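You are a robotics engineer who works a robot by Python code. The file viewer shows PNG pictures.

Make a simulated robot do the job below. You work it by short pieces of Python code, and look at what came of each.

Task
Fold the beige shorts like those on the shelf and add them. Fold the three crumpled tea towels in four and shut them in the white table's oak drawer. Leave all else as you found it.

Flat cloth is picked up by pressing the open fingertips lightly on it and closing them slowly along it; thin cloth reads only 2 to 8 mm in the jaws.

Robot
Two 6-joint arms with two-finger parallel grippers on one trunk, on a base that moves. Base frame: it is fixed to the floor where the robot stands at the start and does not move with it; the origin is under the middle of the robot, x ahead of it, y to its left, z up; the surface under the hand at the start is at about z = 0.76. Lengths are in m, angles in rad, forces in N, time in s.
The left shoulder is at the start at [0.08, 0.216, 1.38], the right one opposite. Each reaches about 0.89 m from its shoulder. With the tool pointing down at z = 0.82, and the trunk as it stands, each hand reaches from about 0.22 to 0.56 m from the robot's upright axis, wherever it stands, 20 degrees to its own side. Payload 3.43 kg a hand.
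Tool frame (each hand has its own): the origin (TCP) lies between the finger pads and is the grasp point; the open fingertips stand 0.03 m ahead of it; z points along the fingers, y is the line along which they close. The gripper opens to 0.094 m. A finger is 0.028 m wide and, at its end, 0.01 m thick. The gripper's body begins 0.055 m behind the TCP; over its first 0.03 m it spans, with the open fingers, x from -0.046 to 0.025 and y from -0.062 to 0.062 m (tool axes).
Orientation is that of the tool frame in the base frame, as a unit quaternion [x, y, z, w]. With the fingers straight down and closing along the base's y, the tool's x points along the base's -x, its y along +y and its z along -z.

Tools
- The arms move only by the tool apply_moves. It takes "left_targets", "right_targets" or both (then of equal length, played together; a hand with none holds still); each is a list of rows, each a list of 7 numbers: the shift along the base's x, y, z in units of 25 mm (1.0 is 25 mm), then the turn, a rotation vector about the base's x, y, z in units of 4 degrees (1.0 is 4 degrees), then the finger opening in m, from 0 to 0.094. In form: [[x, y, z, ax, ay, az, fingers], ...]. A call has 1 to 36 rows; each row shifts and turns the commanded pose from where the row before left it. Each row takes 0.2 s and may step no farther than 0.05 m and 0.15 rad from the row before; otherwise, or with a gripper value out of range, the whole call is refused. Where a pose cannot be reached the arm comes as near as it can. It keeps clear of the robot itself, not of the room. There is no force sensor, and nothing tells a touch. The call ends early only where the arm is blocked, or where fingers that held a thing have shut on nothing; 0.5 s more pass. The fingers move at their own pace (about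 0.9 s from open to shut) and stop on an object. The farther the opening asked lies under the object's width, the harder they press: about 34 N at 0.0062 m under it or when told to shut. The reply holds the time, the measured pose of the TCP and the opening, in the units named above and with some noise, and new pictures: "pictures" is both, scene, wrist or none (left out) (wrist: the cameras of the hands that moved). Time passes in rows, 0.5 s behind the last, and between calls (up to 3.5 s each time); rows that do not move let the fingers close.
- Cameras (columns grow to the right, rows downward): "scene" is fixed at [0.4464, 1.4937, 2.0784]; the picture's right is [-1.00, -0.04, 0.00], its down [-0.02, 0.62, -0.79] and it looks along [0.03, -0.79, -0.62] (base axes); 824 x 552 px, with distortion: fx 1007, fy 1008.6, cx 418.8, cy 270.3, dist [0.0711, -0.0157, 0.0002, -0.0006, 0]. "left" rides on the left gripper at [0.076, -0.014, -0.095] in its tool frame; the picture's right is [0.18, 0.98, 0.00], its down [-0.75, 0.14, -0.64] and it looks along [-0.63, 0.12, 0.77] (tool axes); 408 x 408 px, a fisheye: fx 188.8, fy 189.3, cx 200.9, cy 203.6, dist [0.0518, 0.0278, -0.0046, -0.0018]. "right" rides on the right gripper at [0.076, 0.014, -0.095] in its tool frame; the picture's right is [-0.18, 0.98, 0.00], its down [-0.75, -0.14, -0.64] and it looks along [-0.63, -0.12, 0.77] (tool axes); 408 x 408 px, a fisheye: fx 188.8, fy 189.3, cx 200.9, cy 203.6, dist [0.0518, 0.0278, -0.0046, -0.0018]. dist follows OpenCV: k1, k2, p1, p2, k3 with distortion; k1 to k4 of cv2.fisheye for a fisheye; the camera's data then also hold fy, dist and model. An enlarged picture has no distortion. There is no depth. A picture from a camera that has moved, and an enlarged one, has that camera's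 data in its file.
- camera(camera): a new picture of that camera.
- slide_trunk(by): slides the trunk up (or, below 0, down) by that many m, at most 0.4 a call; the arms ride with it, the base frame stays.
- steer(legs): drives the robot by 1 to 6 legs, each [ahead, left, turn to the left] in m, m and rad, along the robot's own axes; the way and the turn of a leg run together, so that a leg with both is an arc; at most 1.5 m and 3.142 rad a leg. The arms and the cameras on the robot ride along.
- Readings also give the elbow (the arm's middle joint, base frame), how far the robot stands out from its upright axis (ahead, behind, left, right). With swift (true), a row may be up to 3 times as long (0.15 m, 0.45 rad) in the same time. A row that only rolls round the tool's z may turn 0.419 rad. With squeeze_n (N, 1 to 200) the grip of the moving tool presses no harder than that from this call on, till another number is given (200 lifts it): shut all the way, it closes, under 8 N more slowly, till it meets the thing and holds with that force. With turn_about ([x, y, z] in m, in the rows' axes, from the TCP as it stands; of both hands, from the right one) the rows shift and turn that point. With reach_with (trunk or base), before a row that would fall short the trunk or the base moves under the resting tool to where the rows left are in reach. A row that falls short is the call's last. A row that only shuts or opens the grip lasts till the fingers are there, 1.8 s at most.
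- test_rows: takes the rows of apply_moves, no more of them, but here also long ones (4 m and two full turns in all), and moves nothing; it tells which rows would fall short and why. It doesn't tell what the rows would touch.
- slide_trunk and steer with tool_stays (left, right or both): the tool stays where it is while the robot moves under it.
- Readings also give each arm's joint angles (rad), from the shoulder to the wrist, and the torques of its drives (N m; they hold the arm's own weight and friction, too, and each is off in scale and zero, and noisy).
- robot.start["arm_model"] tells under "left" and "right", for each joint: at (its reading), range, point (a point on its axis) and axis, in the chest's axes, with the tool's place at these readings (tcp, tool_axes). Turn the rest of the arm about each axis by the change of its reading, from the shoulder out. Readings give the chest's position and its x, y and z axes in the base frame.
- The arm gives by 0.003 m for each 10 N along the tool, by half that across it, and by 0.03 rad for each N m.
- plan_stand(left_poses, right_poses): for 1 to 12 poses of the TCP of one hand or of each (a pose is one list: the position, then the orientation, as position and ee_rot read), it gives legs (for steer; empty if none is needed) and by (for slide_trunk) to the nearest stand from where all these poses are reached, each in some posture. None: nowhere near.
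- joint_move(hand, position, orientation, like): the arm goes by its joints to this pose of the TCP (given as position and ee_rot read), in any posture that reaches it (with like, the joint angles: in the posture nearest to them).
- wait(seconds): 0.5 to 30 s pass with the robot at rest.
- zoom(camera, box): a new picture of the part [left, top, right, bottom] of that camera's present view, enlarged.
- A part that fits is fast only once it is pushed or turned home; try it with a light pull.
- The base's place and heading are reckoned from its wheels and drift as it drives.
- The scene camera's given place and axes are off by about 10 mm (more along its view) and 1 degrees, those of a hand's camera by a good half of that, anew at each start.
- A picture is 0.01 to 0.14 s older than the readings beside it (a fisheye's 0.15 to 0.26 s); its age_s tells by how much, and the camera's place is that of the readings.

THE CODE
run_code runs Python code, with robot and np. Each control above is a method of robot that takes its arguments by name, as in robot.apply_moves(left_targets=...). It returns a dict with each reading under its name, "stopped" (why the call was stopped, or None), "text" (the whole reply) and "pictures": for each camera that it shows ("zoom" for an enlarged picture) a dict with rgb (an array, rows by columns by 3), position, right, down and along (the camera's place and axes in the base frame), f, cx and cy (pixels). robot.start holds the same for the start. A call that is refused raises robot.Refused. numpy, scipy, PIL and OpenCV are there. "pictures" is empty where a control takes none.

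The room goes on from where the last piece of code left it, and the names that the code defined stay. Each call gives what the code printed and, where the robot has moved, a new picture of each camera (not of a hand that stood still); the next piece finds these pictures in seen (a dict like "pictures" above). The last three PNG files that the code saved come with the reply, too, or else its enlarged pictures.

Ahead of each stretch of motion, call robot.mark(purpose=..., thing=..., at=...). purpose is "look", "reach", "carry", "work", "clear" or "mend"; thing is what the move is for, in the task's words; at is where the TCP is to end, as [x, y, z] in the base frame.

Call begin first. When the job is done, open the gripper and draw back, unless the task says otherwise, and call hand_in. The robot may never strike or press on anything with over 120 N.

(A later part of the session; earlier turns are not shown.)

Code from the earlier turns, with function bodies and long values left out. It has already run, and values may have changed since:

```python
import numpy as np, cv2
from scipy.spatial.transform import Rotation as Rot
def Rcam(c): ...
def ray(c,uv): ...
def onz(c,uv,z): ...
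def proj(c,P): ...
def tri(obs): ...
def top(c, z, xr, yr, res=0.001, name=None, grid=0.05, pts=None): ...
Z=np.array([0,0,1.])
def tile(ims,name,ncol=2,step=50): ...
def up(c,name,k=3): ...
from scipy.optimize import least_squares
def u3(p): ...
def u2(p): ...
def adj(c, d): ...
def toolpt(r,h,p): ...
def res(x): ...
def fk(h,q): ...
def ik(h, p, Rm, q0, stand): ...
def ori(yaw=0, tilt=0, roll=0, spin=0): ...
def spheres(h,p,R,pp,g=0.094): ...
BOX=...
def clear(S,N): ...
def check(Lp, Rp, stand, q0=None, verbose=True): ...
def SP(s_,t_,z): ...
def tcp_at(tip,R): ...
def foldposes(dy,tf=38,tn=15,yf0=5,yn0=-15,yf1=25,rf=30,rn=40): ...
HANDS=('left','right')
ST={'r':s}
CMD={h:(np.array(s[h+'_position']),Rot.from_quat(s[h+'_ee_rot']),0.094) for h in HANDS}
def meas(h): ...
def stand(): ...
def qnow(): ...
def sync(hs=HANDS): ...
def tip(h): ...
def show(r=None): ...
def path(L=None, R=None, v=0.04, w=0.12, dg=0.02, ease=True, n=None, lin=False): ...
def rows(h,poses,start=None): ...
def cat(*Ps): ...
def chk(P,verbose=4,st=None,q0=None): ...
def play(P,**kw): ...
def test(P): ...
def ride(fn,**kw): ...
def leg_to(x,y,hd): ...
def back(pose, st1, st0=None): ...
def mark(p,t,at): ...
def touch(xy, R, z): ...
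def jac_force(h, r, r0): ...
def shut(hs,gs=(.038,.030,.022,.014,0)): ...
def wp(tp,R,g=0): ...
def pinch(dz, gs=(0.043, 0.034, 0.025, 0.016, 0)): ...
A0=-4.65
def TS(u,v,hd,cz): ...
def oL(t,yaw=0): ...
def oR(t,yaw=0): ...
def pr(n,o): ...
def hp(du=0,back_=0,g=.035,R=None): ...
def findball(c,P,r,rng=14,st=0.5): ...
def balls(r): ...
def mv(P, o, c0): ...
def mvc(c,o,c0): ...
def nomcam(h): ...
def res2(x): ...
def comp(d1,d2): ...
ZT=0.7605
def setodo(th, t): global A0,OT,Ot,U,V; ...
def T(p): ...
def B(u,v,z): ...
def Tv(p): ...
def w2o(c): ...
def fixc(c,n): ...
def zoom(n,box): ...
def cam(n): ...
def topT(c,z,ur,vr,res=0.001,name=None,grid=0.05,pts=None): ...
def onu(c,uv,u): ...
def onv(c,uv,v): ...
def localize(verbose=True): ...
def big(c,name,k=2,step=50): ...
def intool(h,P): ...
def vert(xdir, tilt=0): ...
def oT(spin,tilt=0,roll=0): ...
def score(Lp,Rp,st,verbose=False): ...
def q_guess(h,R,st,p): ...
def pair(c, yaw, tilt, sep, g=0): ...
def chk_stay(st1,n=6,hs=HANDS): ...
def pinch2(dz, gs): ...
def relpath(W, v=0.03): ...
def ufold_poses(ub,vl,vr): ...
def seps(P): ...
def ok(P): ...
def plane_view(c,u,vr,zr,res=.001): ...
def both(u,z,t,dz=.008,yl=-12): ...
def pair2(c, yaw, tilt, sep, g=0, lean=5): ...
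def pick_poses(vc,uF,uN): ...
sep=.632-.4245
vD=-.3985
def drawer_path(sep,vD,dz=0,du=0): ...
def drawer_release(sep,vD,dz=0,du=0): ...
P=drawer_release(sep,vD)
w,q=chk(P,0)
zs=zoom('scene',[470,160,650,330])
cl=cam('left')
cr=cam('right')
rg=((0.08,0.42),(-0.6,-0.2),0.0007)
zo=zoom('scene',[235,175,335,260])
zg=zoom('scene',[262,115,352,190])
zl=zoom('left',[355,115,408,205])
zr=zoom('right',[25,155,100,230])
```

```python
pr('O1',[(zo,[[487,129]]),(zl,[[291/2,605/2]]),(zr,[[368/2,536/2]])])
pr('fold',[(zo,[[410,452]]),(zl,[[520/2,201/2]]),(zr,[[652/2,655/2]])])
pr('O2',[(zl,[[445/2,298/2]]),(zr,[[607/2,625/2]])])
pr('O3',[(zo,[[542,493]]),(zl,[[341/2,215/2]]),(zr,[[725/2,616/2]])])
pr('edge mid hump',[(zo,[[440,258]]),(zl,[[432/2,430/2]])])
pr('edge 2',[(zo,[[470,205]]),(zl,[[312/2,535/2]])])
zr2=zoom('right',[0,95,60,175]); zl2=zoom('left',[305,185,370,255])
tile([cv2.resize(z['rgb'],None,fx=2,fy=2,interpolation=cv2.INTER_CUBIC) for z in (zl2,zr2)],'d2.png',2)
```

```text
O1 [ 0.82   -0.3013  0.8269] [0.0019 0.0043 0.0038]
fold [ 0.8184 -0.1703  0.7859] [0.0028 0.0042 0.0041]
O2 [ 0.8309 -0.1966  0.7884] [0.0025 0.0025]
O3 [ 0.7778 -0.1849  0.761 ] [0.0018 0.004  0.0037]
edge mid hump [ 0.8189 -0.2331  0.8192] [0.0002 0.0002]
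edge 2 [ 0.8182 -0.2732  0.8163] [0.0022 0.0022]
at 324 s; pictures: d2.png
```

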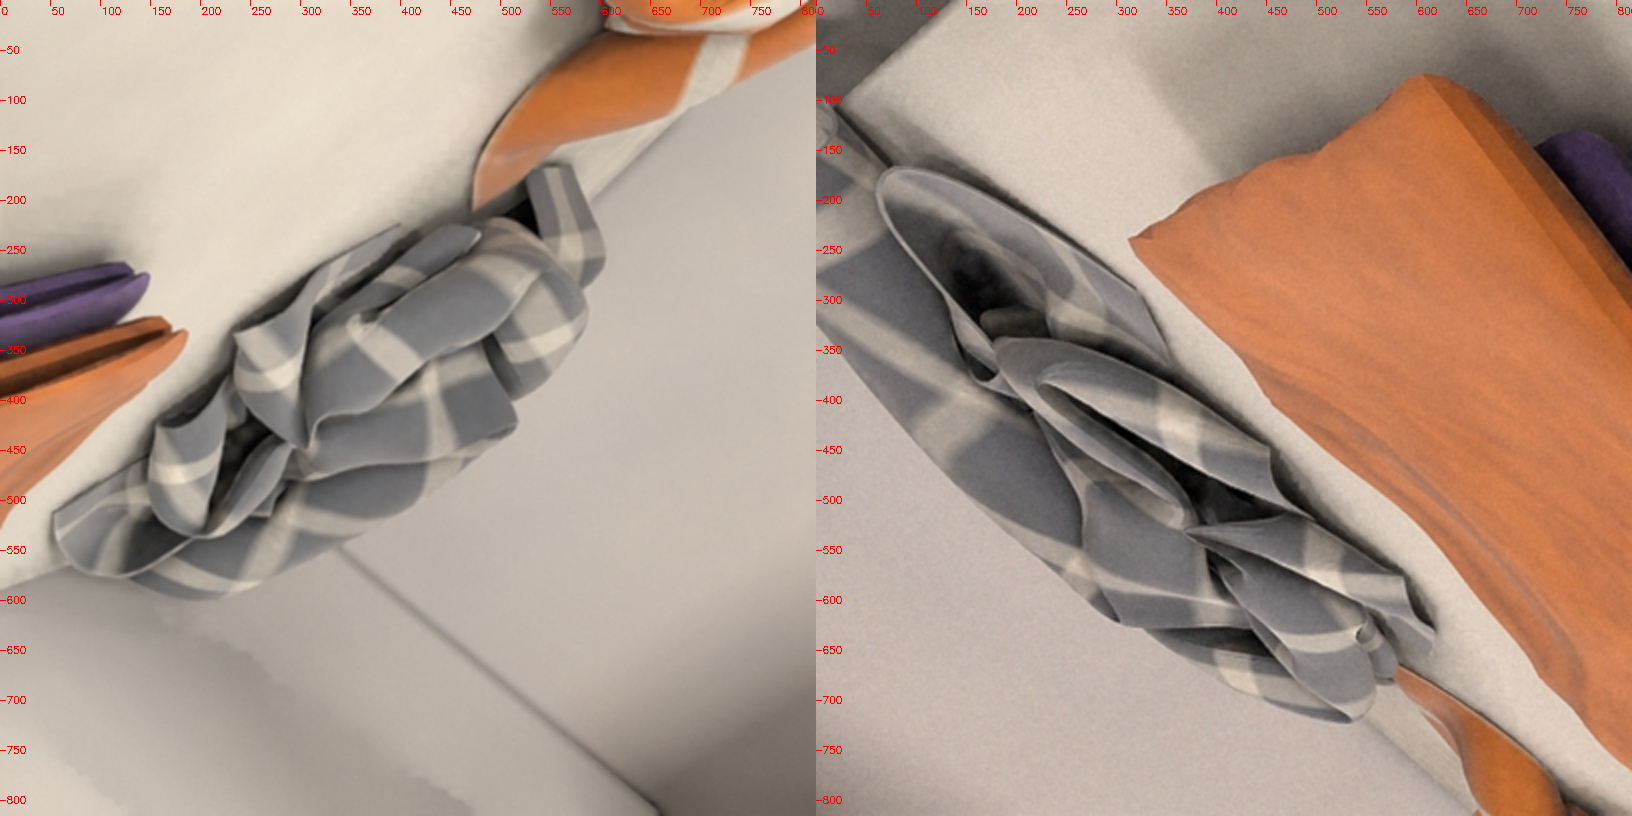

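```python
BOX['grey']=((0.75,-0.65,0.7),(0.98,-0.41,0.84))
stF=TS(.13,.025,-8,stand()[3])
hR=wp(B(.70,-.31,.885),oR(66,-5),.04); hL=wp(B(.655,-.085,.86),oL(45,-30),.045)
print(score([hL],[hR],stF,True))
print(score([wp(B(.79,-.19,.76),ori(A0-25,28,0,25-180+1),.045)],[wp(B(.70,-.45,.88),oR(66,-5),0)],stF,True))
print(score([hL],[wp(B(.842,-.29,.822),oR(70,-5),0.03)],stF,True))
sync()
hb=[back(hL,stF),back(hR,stF)]; print([T(h_[0]).round(3) for h_ in hb])
P=path([hb[0]],[hb[1]]); w,q=chk(P,3)
a=np.array(stand())
for f in (.25,.5,.75,1):
    st=tuple(a+(np.array(stF)-a)*f); check([back(hL,stF,st)],[back(hR,stF,st)],st,q,True)
```

```text
0 l e0.000 q[-0.56  0.02  1.91 -0.14 -1.16 -1.39] dq0.81 m0.66 (0.117, 'table', 'body') | r e0.000 q[ 0.15 -0.09  1.89  0.3  -0.67 -1.89] dq0.93 m0.67 (0.103, 'table', 'body') | arms 0.159 body/body
0.09862343753064852
 0 l e0.000 q[-0.55  0.8   0.51 -0.16 -0.84 -2.36] dq0.76 m0.47 (0.038, 'table', 'finger') | r e0.000 q[ 0.51  0.08  1.68  0.73 -0.82 -2.36] dq0.78 m0.64 (0.059, 'shirts', 'body') | arms 0.206 body/body
0.038
 0 l e0.000 q[-0.56  0.02  1.91 -0.14 -1.16 -1.39] dq0.81 m0.66 (0.117, 'table', 'body') | r e0.000 q[ 0.02  0.28  1.18  0.27 -0.25 -1.86] dq1.35 m1.14 (0.033, 'table', 'body') | arms 0.127 body/fore
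0.033
[array([ 0.322, -0.239,  0.881]), array([ 0.301, -0.474,  0.897])]
 0 l e0.000 q[-0.89  0.27  1.65 -0.42 -1.74 -0.45] dq0.05 m0.27 (0.125, 'dr_left', 'finger') | r e0.000 q[ 0.34  0.12  1.86  0.35 -1.66 -2.21] dq0.04 m0.35 (0.061, 'side', 'cam') | arms 0.094 fore/fore
 3 l e0.000 q[-0.8   0.15  1.79 -0.4  -1.52 -0.78] dq0.12 m0.49 (0.122, 'dr_left', 'finger') | r e0.000 q[ 0.29  0.01  1.93  0.39 -1.31 -2.11] dq0.13 m0.64 (0.083, 'side', 'cam') | arms 0.131 body/body
 6 l e0.000 q[-0.64  0.05  1.89 -0.25 -1.26 -1.18] dq0.15 m0.68 (0.124, 'dr_left', 'finger') | r e0.000 q[ 0.2  -0.08  1.92  0.35 -0.87 -1.98] dq0.15 m0.64 (0.11, 'side', 'cam') | arms 0.150 body/body
 8 l e0.000 q[-0.56  0.02  1.91 -0.14 -1.16 -1.39] dq0.07 m0.66 (0.126, 'dr_left', 'finger') | r e0.000 q[ 0.15 -0.09  1.89  0.3  -0.67 -1.89] dq0.06 m0.68 (0.122, 'side', 'cam') | arms 0.159 body/body
rows 9 worst 0.04
 0 l e0.000 q[-0.56  0.02  1.91 -0.14 -1.16 -1.39] dq0.00 m0.66 (0.119, 'table', 'finger') | r e0.000 q[ 0.15 -0.09  1.89  0.3  -0.67 -1.89] dq0.00 m0.68 (0.08, 'shirts', 'finger') | arms 0.159 body/body
 0 l e0.000 q[-0.56  0.02  1.91 -0.14 -1.16 -1.39] dq0.00 m0.66 (0.117, 'table', 'body') | r e0.000 q[ 0.15 -0.09  1.89  0.3  -0.67 -1.89] dq0.00 m0.68 (0.065, 'shirts', 'finger') | arms 0.159 body/body
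 0 l e0.000 q[-0.56  0.02  1.91 -0.14 -1.16 -1.39] dq0.00 m0.66 (0.117, 'table', 'body') | r e0.000 q[ 0.15 -0.09  1.89  0.3  -0.67 -1.89] dq0.00 m0.68 (0.084, 'shirts', 'finger') | arms 0.159 body/body
 0 l e0.000 q[-0.56  0.02  1.91 -0.14 -1.16 -1.39] dq0.00 m0.66 (0.117, 'table', 'body') | r e0.000 q[ 0.15 -0.09  1.89  0.3  -0.67 -1.89] dq0.00 m0.68 (0.103, 'table', 'body') | arms 0.159 body/body
at 324 s; pictures: none, as the robot has not moved
```

```python
if ok(P):
    mark('reach','orange tea towel',hR[0]); play(P)
    ride(robot.steer,legs=[leg_to(*stF[:3])]); localize(); show()
    cl=cam('left'); cr=cam('right')
    def zat(n,c,P_,half):
        uv=proj(c,P_)[0]; W_,H_=(824,552) if n=='scene' else (408,408); hx=half*(1.5 if n=='scene' else 1)
        x=np.clip(uv[0],hx,W_-hx); y=np.clip(uv[1],half,H_-half); return zoom(n,[x-hx,y-half,x+hx,y+half])
    def x2(z): return cv2.resize(z['rgb'],None,fx=2,fy=2,interpolation=cv2.INTER_CUBIC)
    zl=zat('left',cl,B(.81,-.24,.80),65); zr=zat('right',cr,B(.82,-.27,.81),65)
    tile([x2(zl),x2(zr)],'d2.png',2)
```

```text
localize 3 [-0.0023 -0.0022 -0.0084] [-0.9  5.8  0.1 -0.2  0.4 -0.7] total -1.15
t 329.0 stopped None stand [ 0.1321  0.0202 -0.212   1.3097]
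left p [ 0.632  -0.1166  0.8808] T [ 0.6403 -0.0806  0.8808] err [0. 0. 0.] rot [0. 0. 0.] g 0.043 q [-0.56  0.03  1.9  -0.14 -1.15 -1.38] tq [ 0.63  7.53  9.36 -0.19  0.99  0.04]
right p [ 0.6504 -0.3517  0.8971] T [ 0.6738 -0.314   0.8971] err [0. 0. 0.] rot [0. 0. 0.] g 0.0395 q [ 0.16 -0.09  1.88  0.3  -0.67 -1.9 ] tq [ 0.26  8.42  8.37  0.31  1.1  -0.09]
at 329 s; pictures: scene, right, left, d2.png
```

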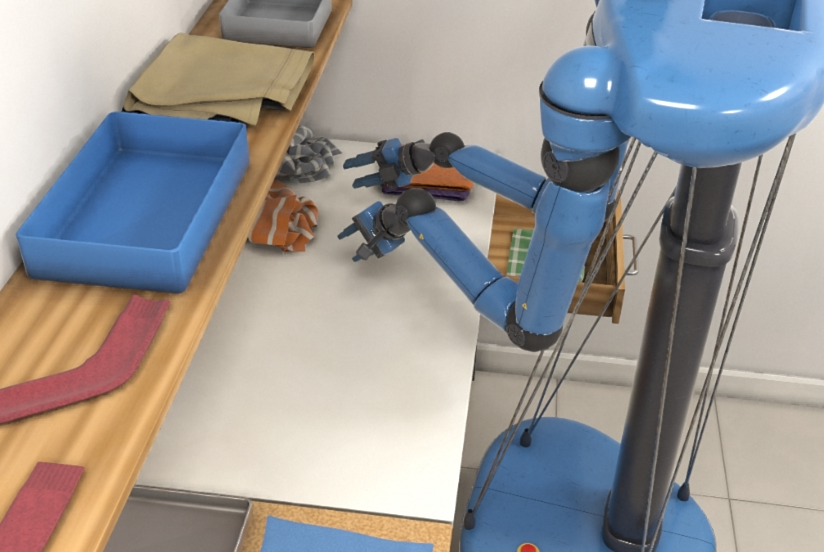

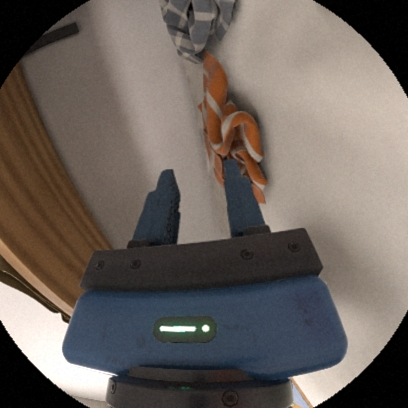

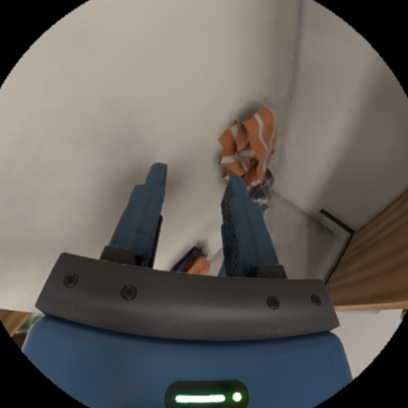

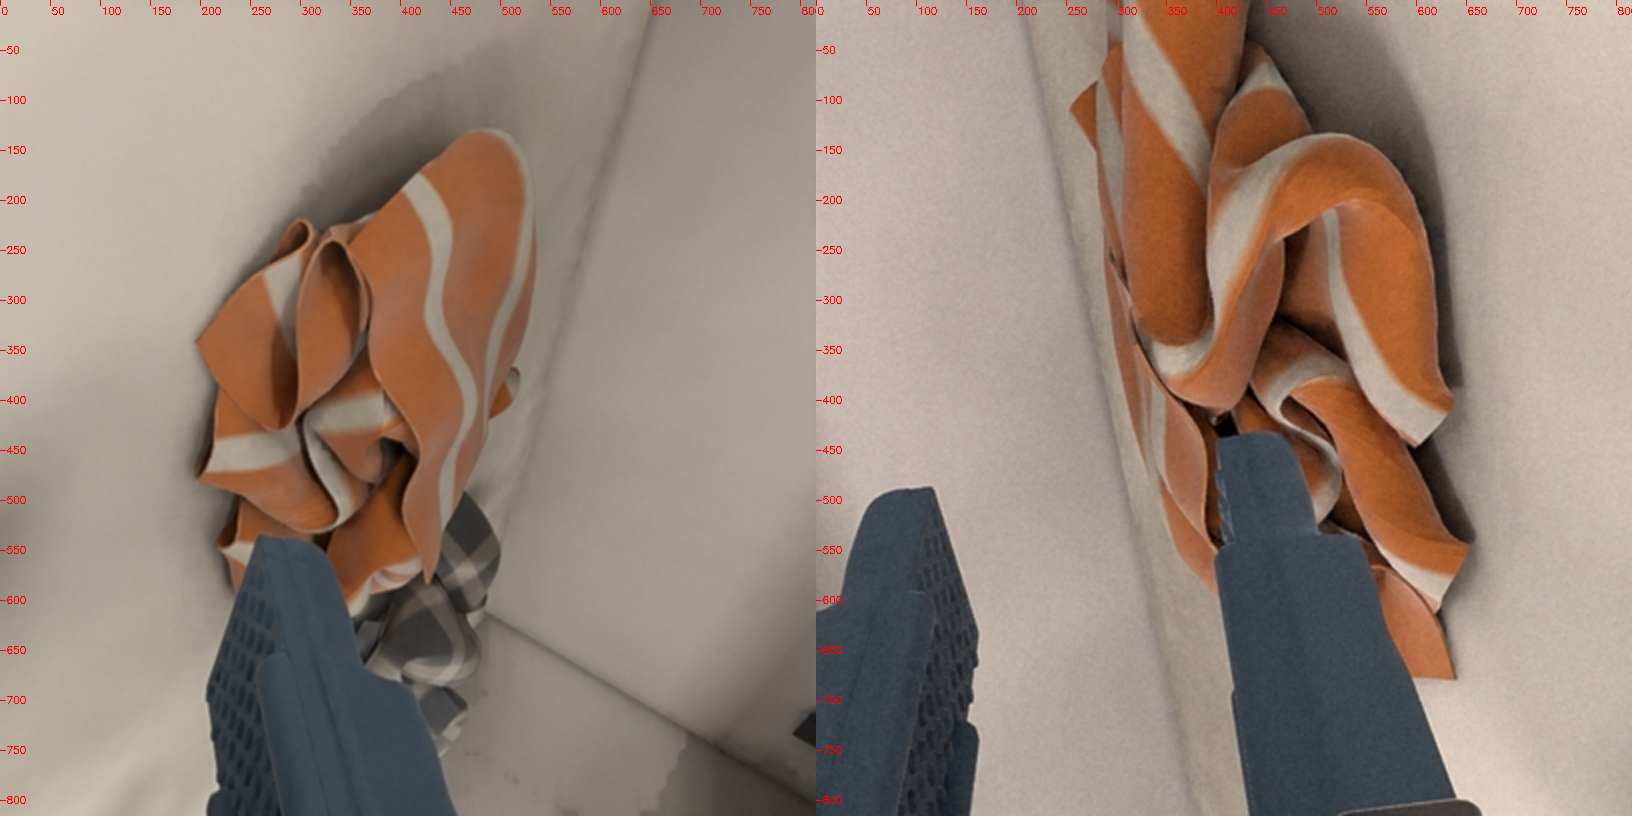

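```python
zo=zoom('scene',[235,175,335,260])
pr('O1',[(zo,[[487,129]]),(zl,[[428/2,583/2]])])
pr('O3',[(zo,[[542,493]]),(zl,[[197/2,343/2]]),(zr,[[(1455-816)/2,680/2]])])
pr('O3 hands',[(zl,[[197/2,343/2]]),(zr,[[(1455-816)/2,680/2]])])
print(T(onz(zo,[[542,493]],ZT+.002)),T(onz(zl,[[197/2,343/2]],ZT+.002)),T(onz(zr,[[(1455-816)/2,680/2]],ZT+.002)))
c=cam('scene')
for P_,rr in balls(ST['r']):
    b=findball(c,P_,rr,rng=10); print(proj(c,P_).round(1),b)
```

```text
O1 [ 0.8168 -0.2964  0.8298] [0.0002 0.0002]
O3 [ 0.7774 -0.1868  0.7597] [0.0009 0.0027 0.0019]
O3 hands [ 0.778  -0.1869  0.7597] [0.0023 0.0023]
[[ 0.7755 -0.1826  0.7625]] [[ 0.7786 -0.1858  0.7625]] [[ 0.7708 -0.1919  0.7625]]
[[414.9 207.1]] (np.float64(17.821575201106494), array([415.8835, 201.5919]), 0.97, array([ 1. , -5.5]))
[[446.4 149.3]] (np.float64(39.75267062337771), array([446.3543, 149.7888]), 0.97, array([0. , 0.5]))
[[533.9 322.1]] (np.float64(30.53003680506944), array([533.3732, 322.6394]), 1, array([-0.5,  0.5]))
[[590.  200.7]] (np.float64(6.719609122064184), array([593.9689, 195.7387]), 1, array([ 4., -5.]))
at 329 s; pictures: 478_zoom.png
```

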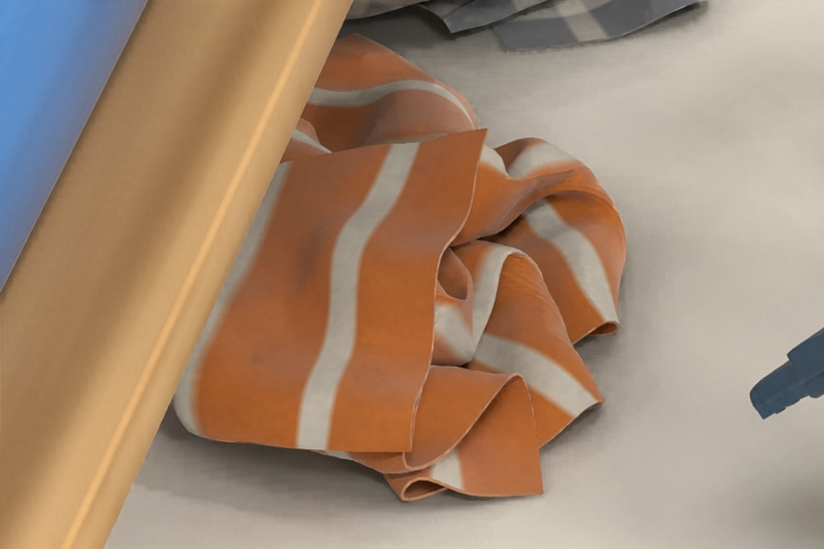

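```python
def localize(verbose=True,marks=()):
    # marks: (hand camera, pixel, point in the table frame)
    c=cam('scene'); r=ST['r']; c0=np.array([*stand()[:2],0]); ob=[]
    for i,(P,rr) in enumerate(balls(r)):
        b=findball(c,P,rr,rng=10)
        if b is not None and b[0]>21: ob.append((P,b[1],(0.6 if i<2 else 1.2)*max(1,30/b[0])))
    mk=[(onz(cc,[uv],pt[2])[0],B(*pt)) for cc,uv,pt in marks]
    f=lambda o:np.r_[o/[.005,.005,.008],np.concatenate([(proj(c,mv(P,o,c0))[0]-uv)/sd for P,uv,sd in ob]) if ob else [],np.concatenate([(mv(a,o,c0)-b)[:2]/.002 for a,b in mk]) if mk else []]
    o=least_squares(f,np.zeros(3),loss='soft_l1',x_scale=.005)
    t=Rot.from_euler('z',OT).apply(mv(np.zeros(3),o.x,c0))+Ot; setodo(OT+o.x[2],t)
    if verbose: print('localize',len(ob),o.x.round(4),np.round(o.fun[3:],1),'total',np.degrees(OT).round(2))
O3T=T(onz(zo,[[542,493]],ZT+.002))[0]
localize(marks=[(zl,[197/2,343/2],O3T)])
zo=zoom('scene',[235,175,335,260])
def curve3d(ca,pa,cb,pb):
    # points pa of picture ca matched to the polyline pb of picture cb, in order
    pb=np.array(pb,float); s=np.r_[0,np.cumsum(np.linalg.norm(np.diff(pb,axis=0),axis=1))]; ss=np.linspace(0,s[-1],400)
    Q=np.c_[np.interp(ss,s,pb[:,0]),np.interp(ss,s,pb[:,1])]; db=ray(cb,Q); out=[]; j0=0
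    for uv in pa:
        da=ray(ca,[uv])[0]; n=np.cross(da,db); e=np.abs(n@(cb['position']-ca['position']))/np.linalg.norm(n,axis=1); e[:j0]=9
        j=e.argmin(); p,er=tri([(ca,[uv]),(cb,[Q[j]])]); out.append(p); print(uv,T(p).round(4),round(er[0],4),Q[j].round())
    return np.array(out)
E=curve3d(zo,[[487,129],[478,170],[470,205],[455,238],[440,258],[434,300],[433,340],[428,375],[414,415],[410,450]],zl,np.array([[428,583],[412,545],[403,505],[412,470],[414,445],[390,400],[370,350],[368,300],[362,265],[347,238]])/2)
pr('stripe end',[(zo,[[405,143]]),(zl,[[443/2,530/2]])])
zr=zoom('right',[195,105,255,185]); zl2=zoom('left',[225,135,285,195]); tile([x2(zl2),x2(zr)],'d2.png',2)
```

```text
localize 2 [-0.0004  0.0022  0.0003] [ 0.1  0.1  0.6  0.3  1.3 -0.5] total -1.13
[487, 129] [ 0.8171 -0.296   0.8296] 0.0004 [214. 292.]
[478, 170] [ 0.8172 -0.2821  0.8221] 0.0001 [207. 276.]
[470, 205] [ 0.8169 -0.2677  0.8174] 0.0 [203. 261.]
[455, 238] [ 0.8182 -0.2506  0.8153] 0.0 [204. 243.]
[440, 258] [ 0.8208 -0.2397  0.8142] 0.0 [206. 229.]
[434, 300] [ 0.8193 -0.2232  0.8085] 0.0001 [200. 209.]
[433, 340] [ 0.8164 -0.2082  0.803 ] 0.0001 [191. 191.]
[428, 375] [ 0.8152 -0.1947  0.7982] 0.0 [185. 172.]
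[414, 415] [ 0.8155 -0.1755  0.7954] 0.0 [183. 144.]
[410, 450] [ 0.814  -0.1622  0.7908] 0.0 [175. 123.]
stripe end [ 0.8485 -0.3056  0.8151] [0.0007 0.0007]
at 329 s; pictures: d2.png
```

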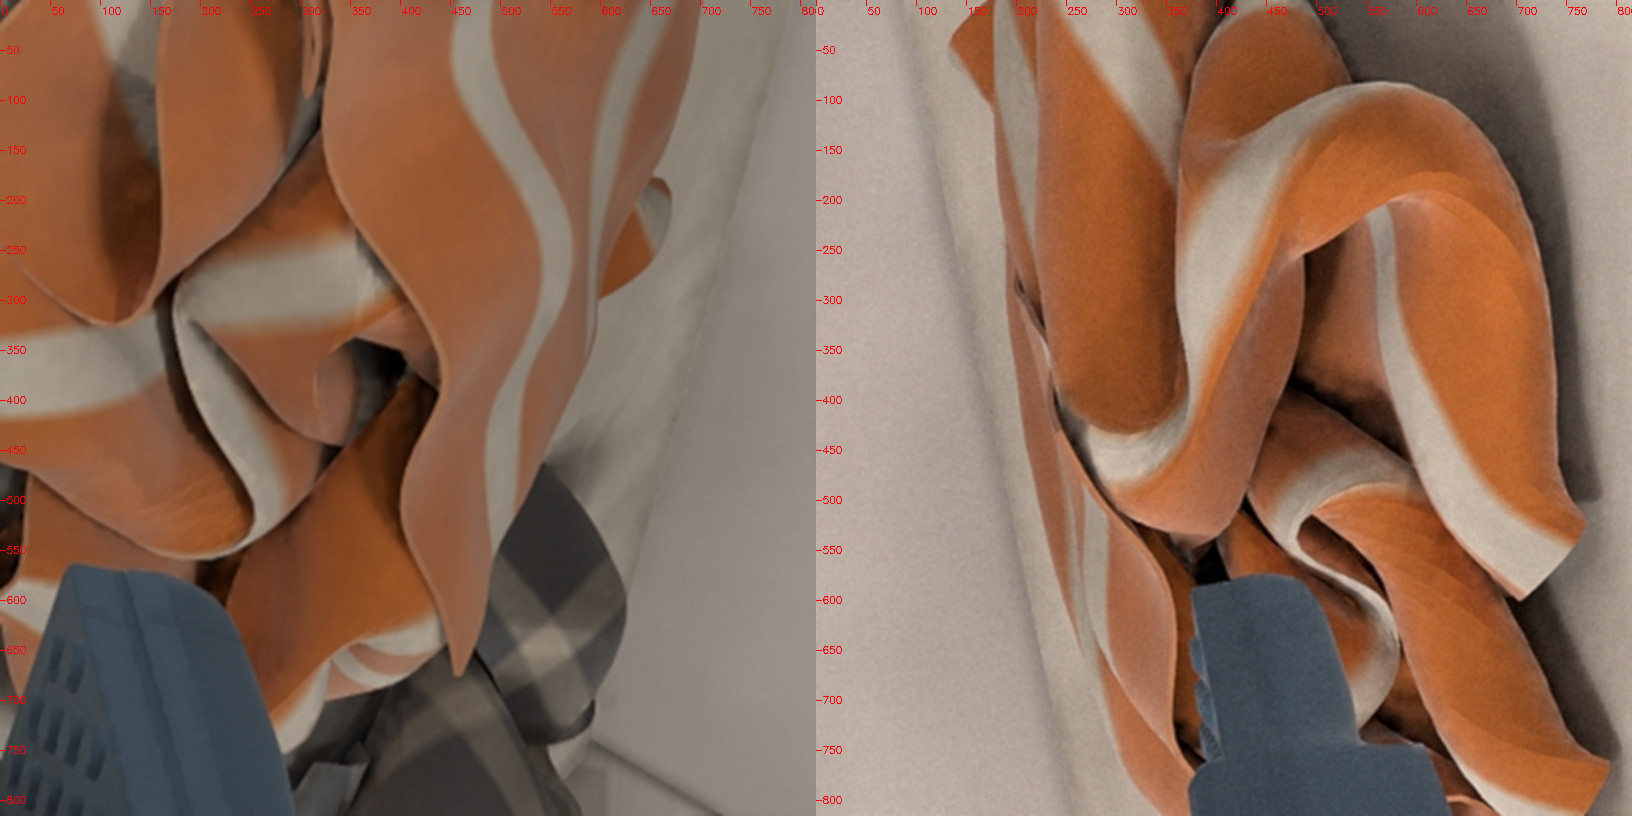

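```python
C=B(.8171,-.296,.8296); RO=ori(A0+20,68,0,100); zt=RO.apply([0,0,1]); yt=RO.apply([0,1,0]); xt=RO.apply([1,0,0])
print(Tv(zt),Tv(yt),Tv(xt))
gO=.03
pad0=C-xt*.007+yt*.010   # lower pad's tip as it passes the corner
def padpose(pad,R,g): return wp(pad-R.apply([0,g/2,0]),R,g)
sync()
pre=padpose(pad0-zt*.02,RO,gO)
Lw=[wp(B(.67,-.09,.855),oL(42,-30),.045),wp(B(.68,-.095,.85),oL(40,-30),.045)]
P=path(Lw,[padpose(pad0-zt*.06+Z*.012,RO,gO),pre],v=[.035,.02]); w,q=chk(P,3)
if w>.004 and ok(P):
    mark('reach','orange tea towel',padpose(pad0+zt*.026,RO,gO)[0]); play(P); show()
    cr=cam('right'); cl=cam('left'); zr=zat('right',cr,C,55); zo=zoom('scene',[265,170,345,230]); zl=zat('left',cl,C,35)
    tile([x2(zr),zo],'d2.png',2); tile([x2(zl)],'d3.png',1)
```

```text
[ 0.8713  0.3171 -0.3746] [-0.2873 -0.2894 -0.9131] [ 0.398  -0.9032  0.161 ]
 0 l e0.000 q[-0.56  0.03  1.9  -0.13 -1.16 -1.39] dq0.01 m0.67 (0.117, 'table', 'body') | r e0.000 q[ 0.17 -0.07  1.87  0.38 -0.68 -1.99] dq0.09 m0.70 (0.102, 'table', 'body') | arms 0.163 body/body
 3 l e0.000 q[-0.55  0.06  1.87 -0.12 -1.19 -1.4 ] dq0.01 m0.69 (0.117, 'table', 'body') | r e0.000 q[ 0.27  0.07  1.66  0.82 -0.81 -2.58] dq0.18 m0.42 (0.082, 'shirts', 'body') | arms 0.186 finger/body
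 6 l e0.000 q[-0.53  0.1   1.83 -0.11 -1.22 -1.41] dq0.02 m0.74 (0.115, 'table', 'finger') | r e0.000 q[ 0.27  0.22  1.4   1.01 -0.87 -2.89] dq0.07 m0.11 (0.06, 'shirts', 'body') | arms 0.187 finger/body
 8 l e0.000 q[-0.53  0.13  1.8  -0.11 -1.23 -1.42] dq0.01 m0.77 (0.113, 'table', 'finger') | r e0.000 q[ 0.24  0.26  1.29  1.04 -0.81 -2.94] dq0.04 m0.06 (0.044, 'grey', 'cam') | arms 0.175 finger/body
rows 9 worst 0.009
t 331.3 stopped None stand [ 0.1322  0.0202 -0.212   1.3097]
left p [ 0.6547 -0.1252  0.8733] T [ 0.663  -0.0854  0.8733] err [-0.3  0.   0.3] rot [-0.  -0.3  0.1] g 0.043 q [-0.54  0.13  1.79 -0.11 -1.23 -1.41] tq [ 0.49  8.33  9.61 -0.18  0.93  0.06]
right p [ 0.749  -0.3507  0.8522] T [ 0.7717 -0.3043  0.8522] err [-0.5 -0.2  0.4] rot [ 0.1 -0.1 -0.2] g 0.0296 q [ 0.24  0.27  1.29  1.04 -0.81 -2.94] tq [ 0.39 13.77  8.33  0.74  0.33 -0.07]
at 331 s; pictures: scene, right, left, d2.png, d3.png
```

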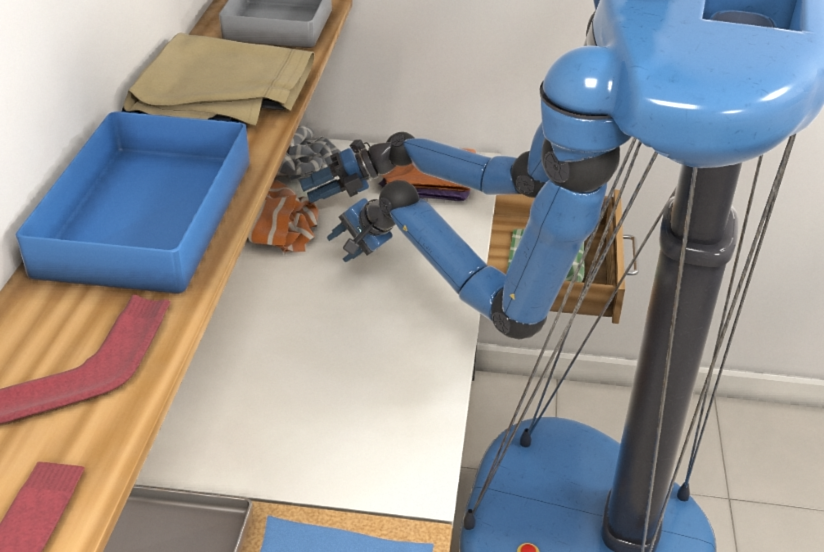

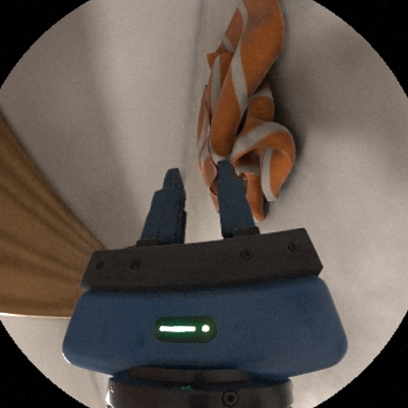

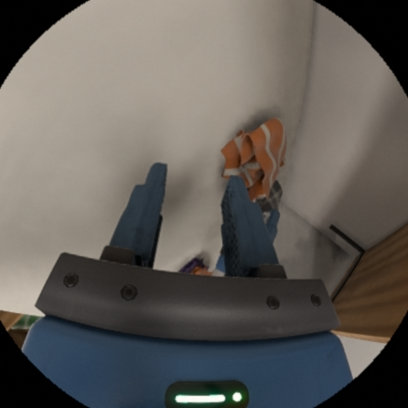

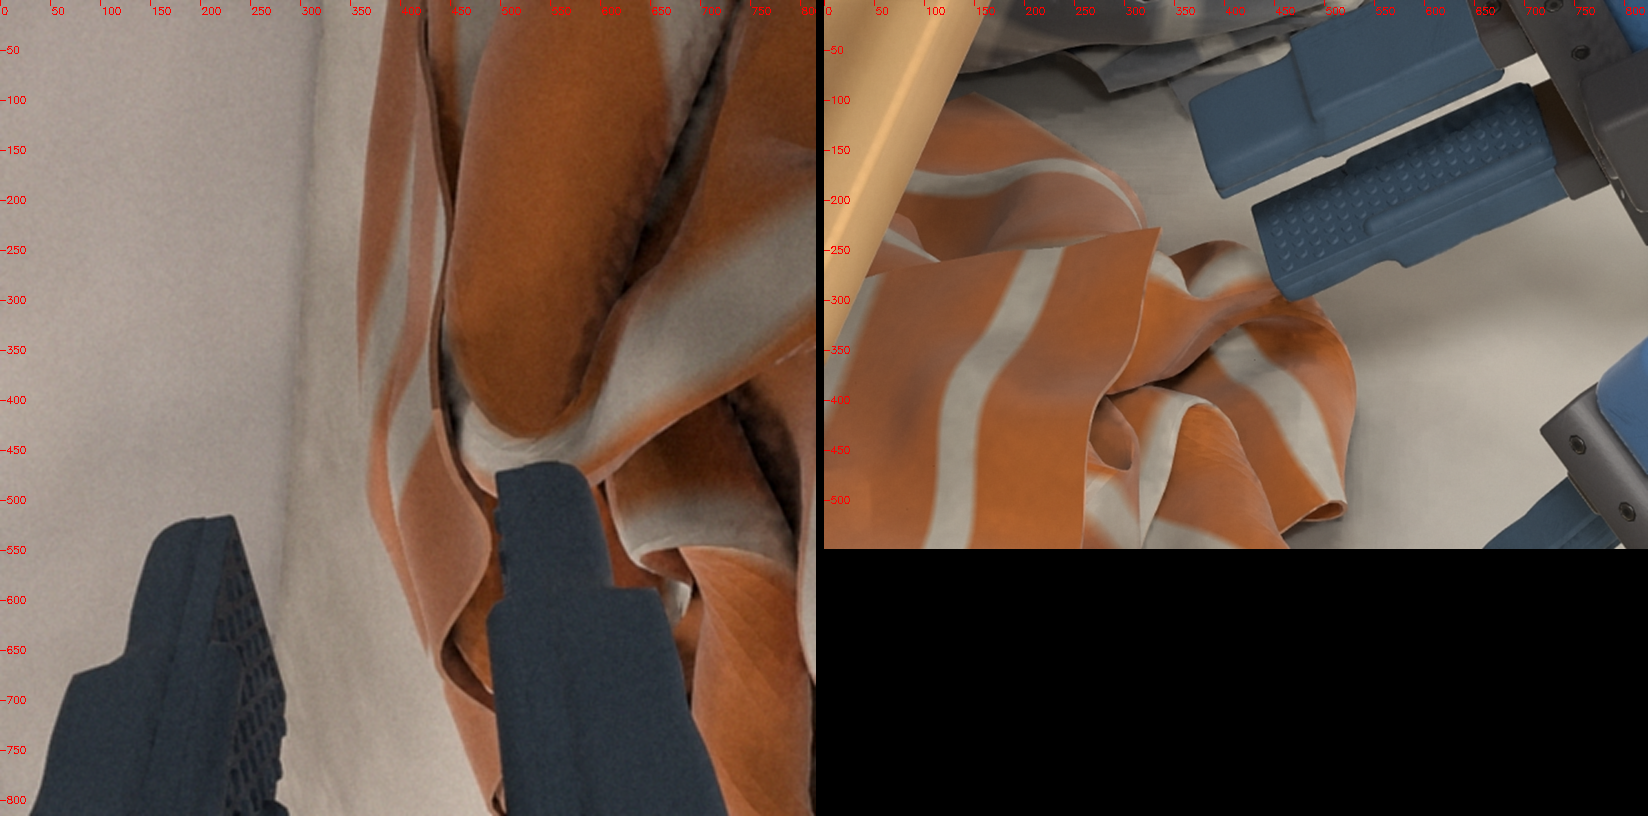

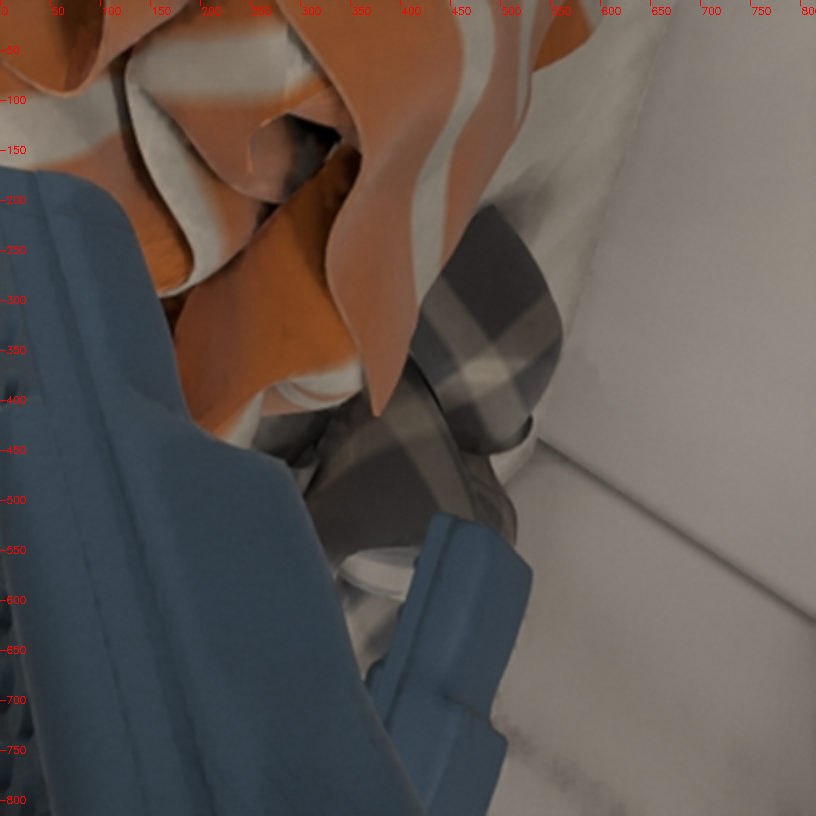

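```python
Cn,e=tri([(zr,[[437/2,410/2]]),(zo,[[336,228]]),(zl,[[378/2,415/2]])]); print(T(Cn),e)
Cn2,e=tri([(zr,[[437/2,410/2]]),(zo,[[336,228]])]); print(T(Cn2),e)
def it(n,p): print(n,(intool('right',p)*1000).round(1))
it('C',Cn); it('C2',Cn2)
E2=curve3d(zo,[[336,228],[326,260],[319,300],[310,345],[295,375],[275,398]],zr,np.array([[437,410],[447,460],[470,500],[490,545],[478,590],[445,640]])/2)
for p in E2: it('edge',p)
p,e=tri([(zr,[[462/2,425/2]]),(zo,[[328,253]]),(zl,[[358/2,372/2]])]); print(e); it('roll top',p)
p,e=tri([(zr,[[440/2,225/2]]),(zo,[[222,250]])]); print(e); it('stripe end',p)
```

```text
[ 0.8178 -0.3007  0.827 ] [0.0019015137228701245, 0.0002822861403999741, 0.001905067415020747]
[ 0.8176 -0.3008  0.8259] [0.0009076527286013242, 0.0009076527286013403]
C [10.9  8.8 50.7]
C2 [10.8  9.9 50.9]
[336, 228] [ 0.8176 -0.3008  0.8259] 0.0009 [218. 205.]
[326, 260] [ 0.819  -0.2931  0.8224] 0.0 [221. 219.]
[319, 300] [ 0.8186 -0.2827  0.8177] 0.0 [231. 243.]
[310, 345] [ 0.8186 -0.2716  0.812 ] 0.0 [242. 265.]
[295, 375] [ 0.8205 -0.2633  0.8086] 0.0 [244. 276.]
[275, 398] [ 0.824  -0.2564  0.8062] 0.0 [243. 281.]
edge [10.8  9.9 50.9]
edge [ 3.8 10.4 55.9]
edge [-6.5 11.9 60.6]
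edge [-17.4  14.   66.2]
edge [-24.8  14.1  71.7]
edge [-30.   13.3  77.8]
[0.0017475264652519944, 0.0009495477926605696, 0.0013170878258741306]
roll top [ 6.1 11.9 55.7]
[0.0005075519654070027, 0.0005075519654070237]
stripe end [25.1 13.7 80.7]
at 331 s; pictures: none, as the robot has not moved
```

```python
p,R,g=CMD['right']
P=path(R=[(p+zt*.026+xt*.002-yt*.001,R,g),(p+zt*.048+xt*.002-yt*.003,R,g)],v=.011,ease=False); w,q=chk(P,0)
play(P); show()
cr=cam('right'); cl=cam('left'); zr=zat('right',cr,C,55); zo=zoom('scene',[255,170,335,230]); zl=zat('left',cl,C,35)
tile([x2(zr),zo],'d2.png',2); tile([x2(zl)],'d3.png',1)
```

```text
rows 5 worst -0.033
t 332.8 stopped None stand [ 0.1322  0.0202 -0.212   1.3097]
left p [ 0.6546 -0.1253  0.8733] T [ 0.6629 -0.0855  0.8733] err [-0.4 -0.1  0.3] rot [-0.  -0.3  0.1] g 0.043 q [-0.54  0.13  1.79 -0.11 -1.23 -1.41] tq [ 0.73  8.88  9.38 -0.19  0.89  0.09]
right p [ 0.7926 -0.3384  0.839 ] T [ 0.8144 -0.2892  0.839 ] err [-1.2  0.7  2.2] rot [ 0.1  0.5 -0.1] g 0.0296 q [ 0.18  0.39  1.07  1.1  -0.71 -3.01] tq [ 0.24 15.53  8.18  0.71  0.31 -0.07]
at 333 s; pictures: scene, right, d2.png, d3.png
```

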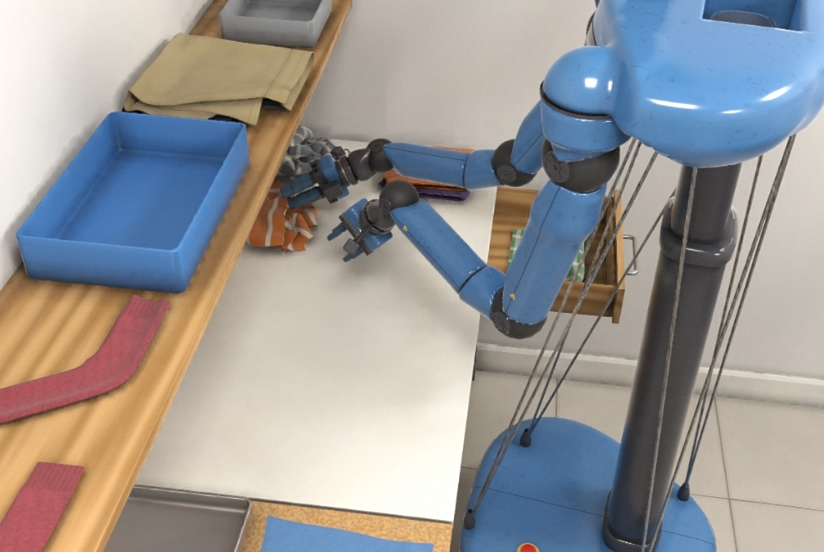

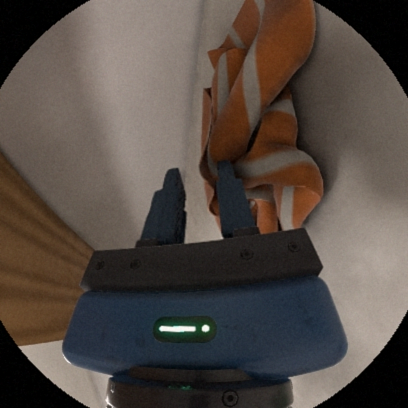

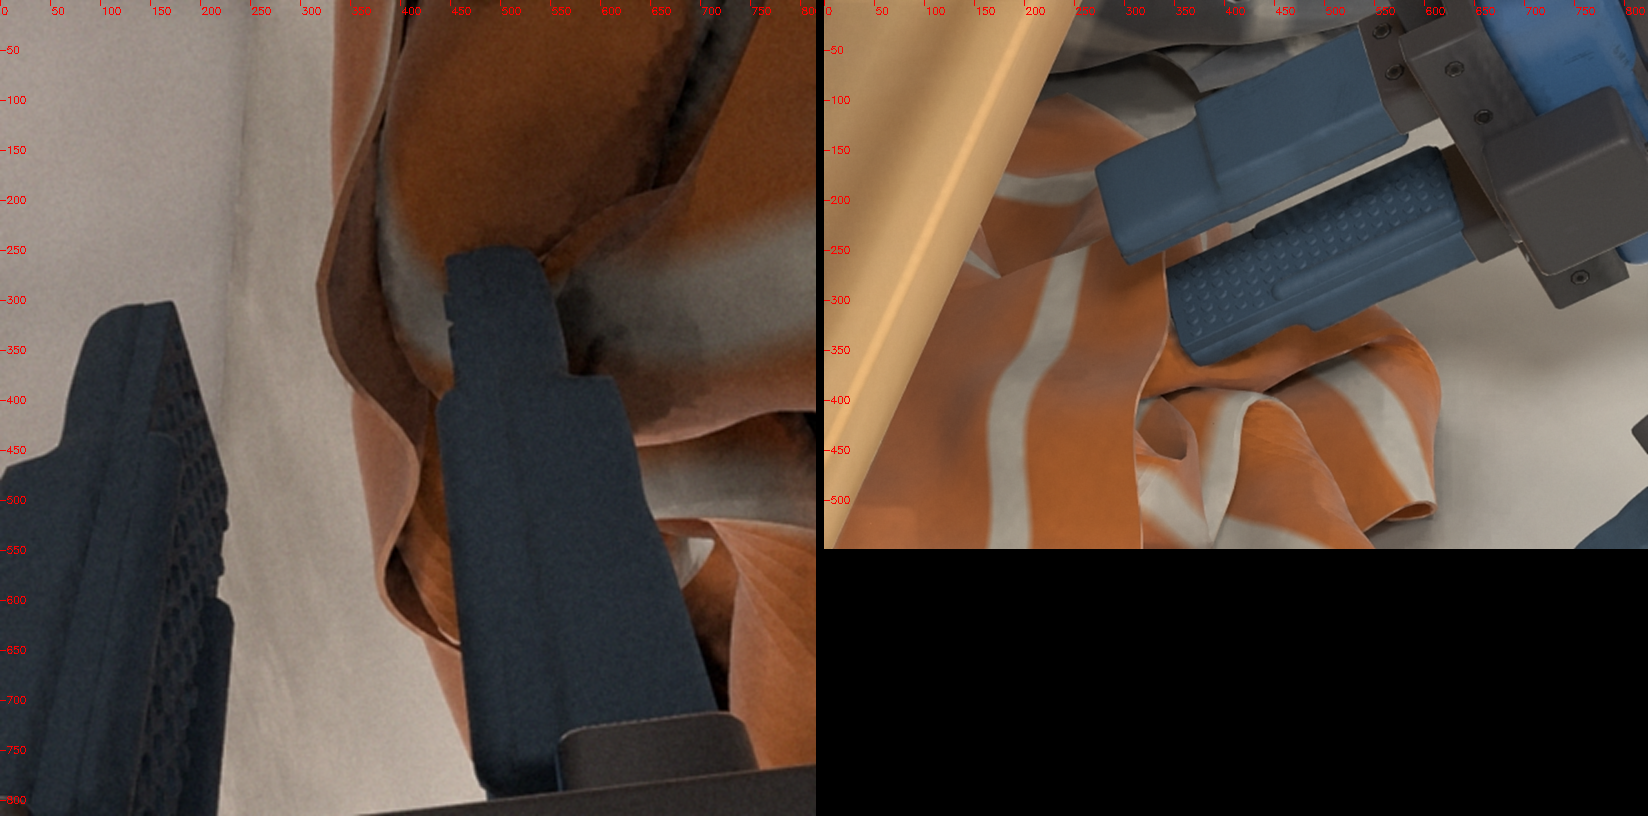

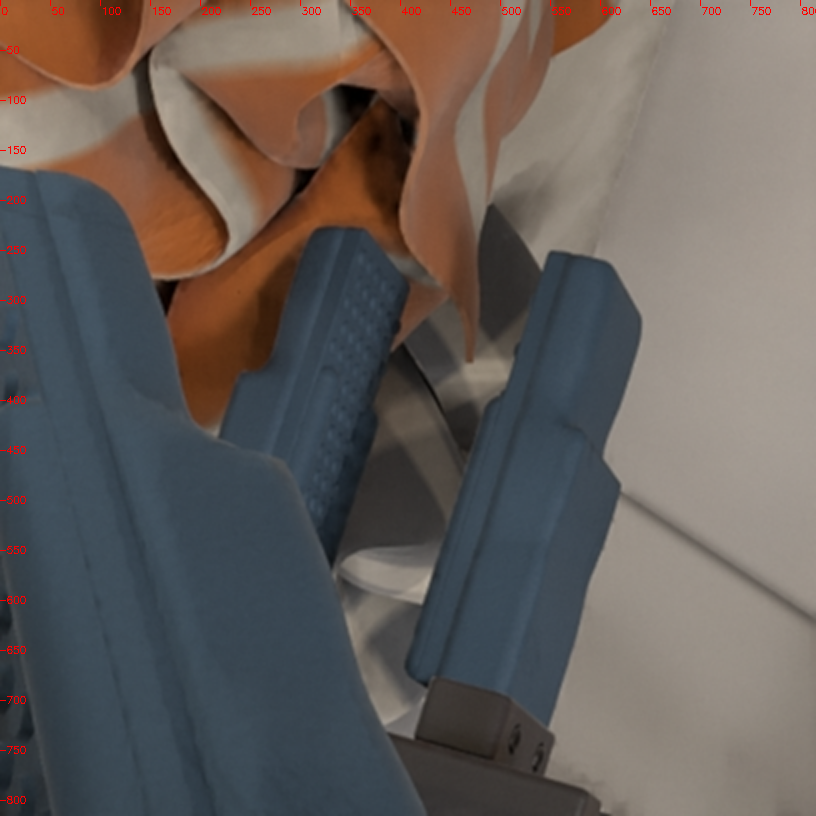

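```python
Cn,e=tri([(zr,[[318/2,283/2]]),(zl,[[470/2,362/2]])]); print(T(Cn),e); it('C',Cn); print(proj(zo,Cn))
E2=curve3d(zl,np.array([[470,362],[455,315],[440,288],[415,262],[401,225],[408,180]])/2,zr,np.array([[318,283],[328,345],[360,390],[400,425],[418,465],[405,510],[385,570]])/2)
for p in E2: it('edge',p)
p,e=tri([(zr,[[385/2,290/2]]),(zl,[[432/2,283/2]])]); print(e); it('roll top',p)
```

```text
[ 0.836  -0.2986  0.8329] [0.0013539758346966073, 0.001353975834696567]
C [16.1  1.9 18.1]
[[351.5106 205.0512]]
[235. 181.] [ 0.836  -0.2986  0.8329] 0.0014 [159. 142.]
[227.5 157.5] [ 0.8371 -0.289   0.8291] 0.0 [163. 163.]
[220. 144.] [ 0.8356 -0.2819  0.826 ] 0.0 [173. 185.]
[207.5 131. ] [ 0.8335 -0.276   0.8216] 0.0 [190. 204.]
[200.5 112.5] [ 0.8342 -0.2696  0.8173] 0.0 [200. 214.]
[204.  90.] [ 0.8385 -0.2637  0.8146] 0.0 [200. 212.]
edge [16.1  1.9 18.1]
edge [ 7.3  2.3 23.5]
edge [-0.1  3.5 25.6]
edge [-7.   6.4 27.4]
edge [-13.2   8.3  31.6]
edge [-17.3   7.8  38.3]
[0.0005939529693207072, 0.0005939529693205886]
roll top [ 7.9  8.9 29.2]
at 333 s; pictures: none, as the robot has not moved
```

```python
pm,Rm=meas('right'); t0_=tip('right'); RO2=ori(A0+14,68,0,100)
a=wp(t0_+xt*.006-zt*.002,RO2,.014); b=wp(t0_+xt*.006+zt*.016-yt*.001,RO2,.014)
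P={'right':[wp(t0_+xt*.003-zt*.002,ori(A0+17,68,0,100),.02),a,(a[0]+Z*.0001,a[1],.014),wp(t0_+xt*.006+zt*.007,RO2,.014),b]}
w,q=chk(P,1)
if w>0 and ok(P):
    play(P); show()
    cr=cam('right'); cl=cam('left'); zr=zat('right',cr,tip('right'),45); zo=zoom('scene',[255,170,335,230]); zl=zat('left',cl,tip('right'),30)
    tile([x2(zr),x2(zl)],'d2.png',2); tile([zo],'d3.png',1)
```

```text
0 l e0.000 q[-0.53  0.13  1.8  -0.11 -1.23 -1.42] dq0.01 m0.77 (0.113, 'table', 'finger') | r e0.000 q[ 0.17  0.36  1.11  1.06 -0.66 -2.95] dq0.06 m0.05 (0.02, 'grey', 'cam') | arms 0.163 finger/body
 1 l e0.000 q[-0.53  0.13  1.8  -0.11 -1.23 -1.42] dq0.00 m0.77 (0.113, 'table', 'finger') | r e0.000 q[ 0.15  0.35  1.14  1.01 -0.6  -2.88] dq0.07 m0.12 (0.022, 'grey', 'cam') | arms 0.160 finger/body
 2 l e0.000 q[-0.53  0.13  1.8  -0.11 -1.23 -1.42] dq0.00 m0.77 (0.113, 'table', 'finger') | r e0.000 q[ 0.15  0.35  1.14  1.01 -0.6  -2.88] dq0.00 m0.12 (0.022, 'grey', 'cam') | arms 0.160 finger/body
 3 l e0.000 q[-0.53  0.13  1.8  -0.11 -1.23 -1.42] dq0.00 m0.77 (0.113, 'table', 'finger') | r e0.000 q[ 0.14  0.37  1.09  1.03 -0.58 -2.91] dq0.05 m0.09 (0.019, 'grey', 'cam') | arms 0.160 finger/body
 4 l e0.000 q[-0.53  0.13  1.8  -0.11 -1.23 -1.42] dq0.00 m0.77 (0.113, 'table', 'finger') | r e0.000 q[ 0.13  0.4   1.04  1.05 -0.56 -2.94] dq0.05 m0.07 (0.018, 'grey', 'cam') | arms 0.159 finger/body
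rows 5 worst 0.007
t 334.4 stopped None stand [ 0.1322  0.0202 -0.212   1.3097]
left p [ 0.6547 -0.1253  0.8732] T [ 0.663  -0.0855  0.8732] err [-0.3 -0.1  0.2] rot [-0.  -0.3  0.1] g 0.043 q [-0.54  0.13  1.79 -0.11 -1.23 -1.41] tq [ 0.76  8.71  9.27 -0.16  0.87  0.07]
right p [ 0.8082 -0.3373  0.8354] T [ 0.8299 -0.2871  0.8354] err [-0.2 -0.6  0.7] rot [0.2 0.1 0.2] g 0.0137 q [ 0.14  0.41  1.03  1.06 -0.58 -2.94] tq [ 0.2  15.94  8.25  0.55  0.36 -0.04]
at 334 s; pictures: scene, right, d2.png, d3.png
```

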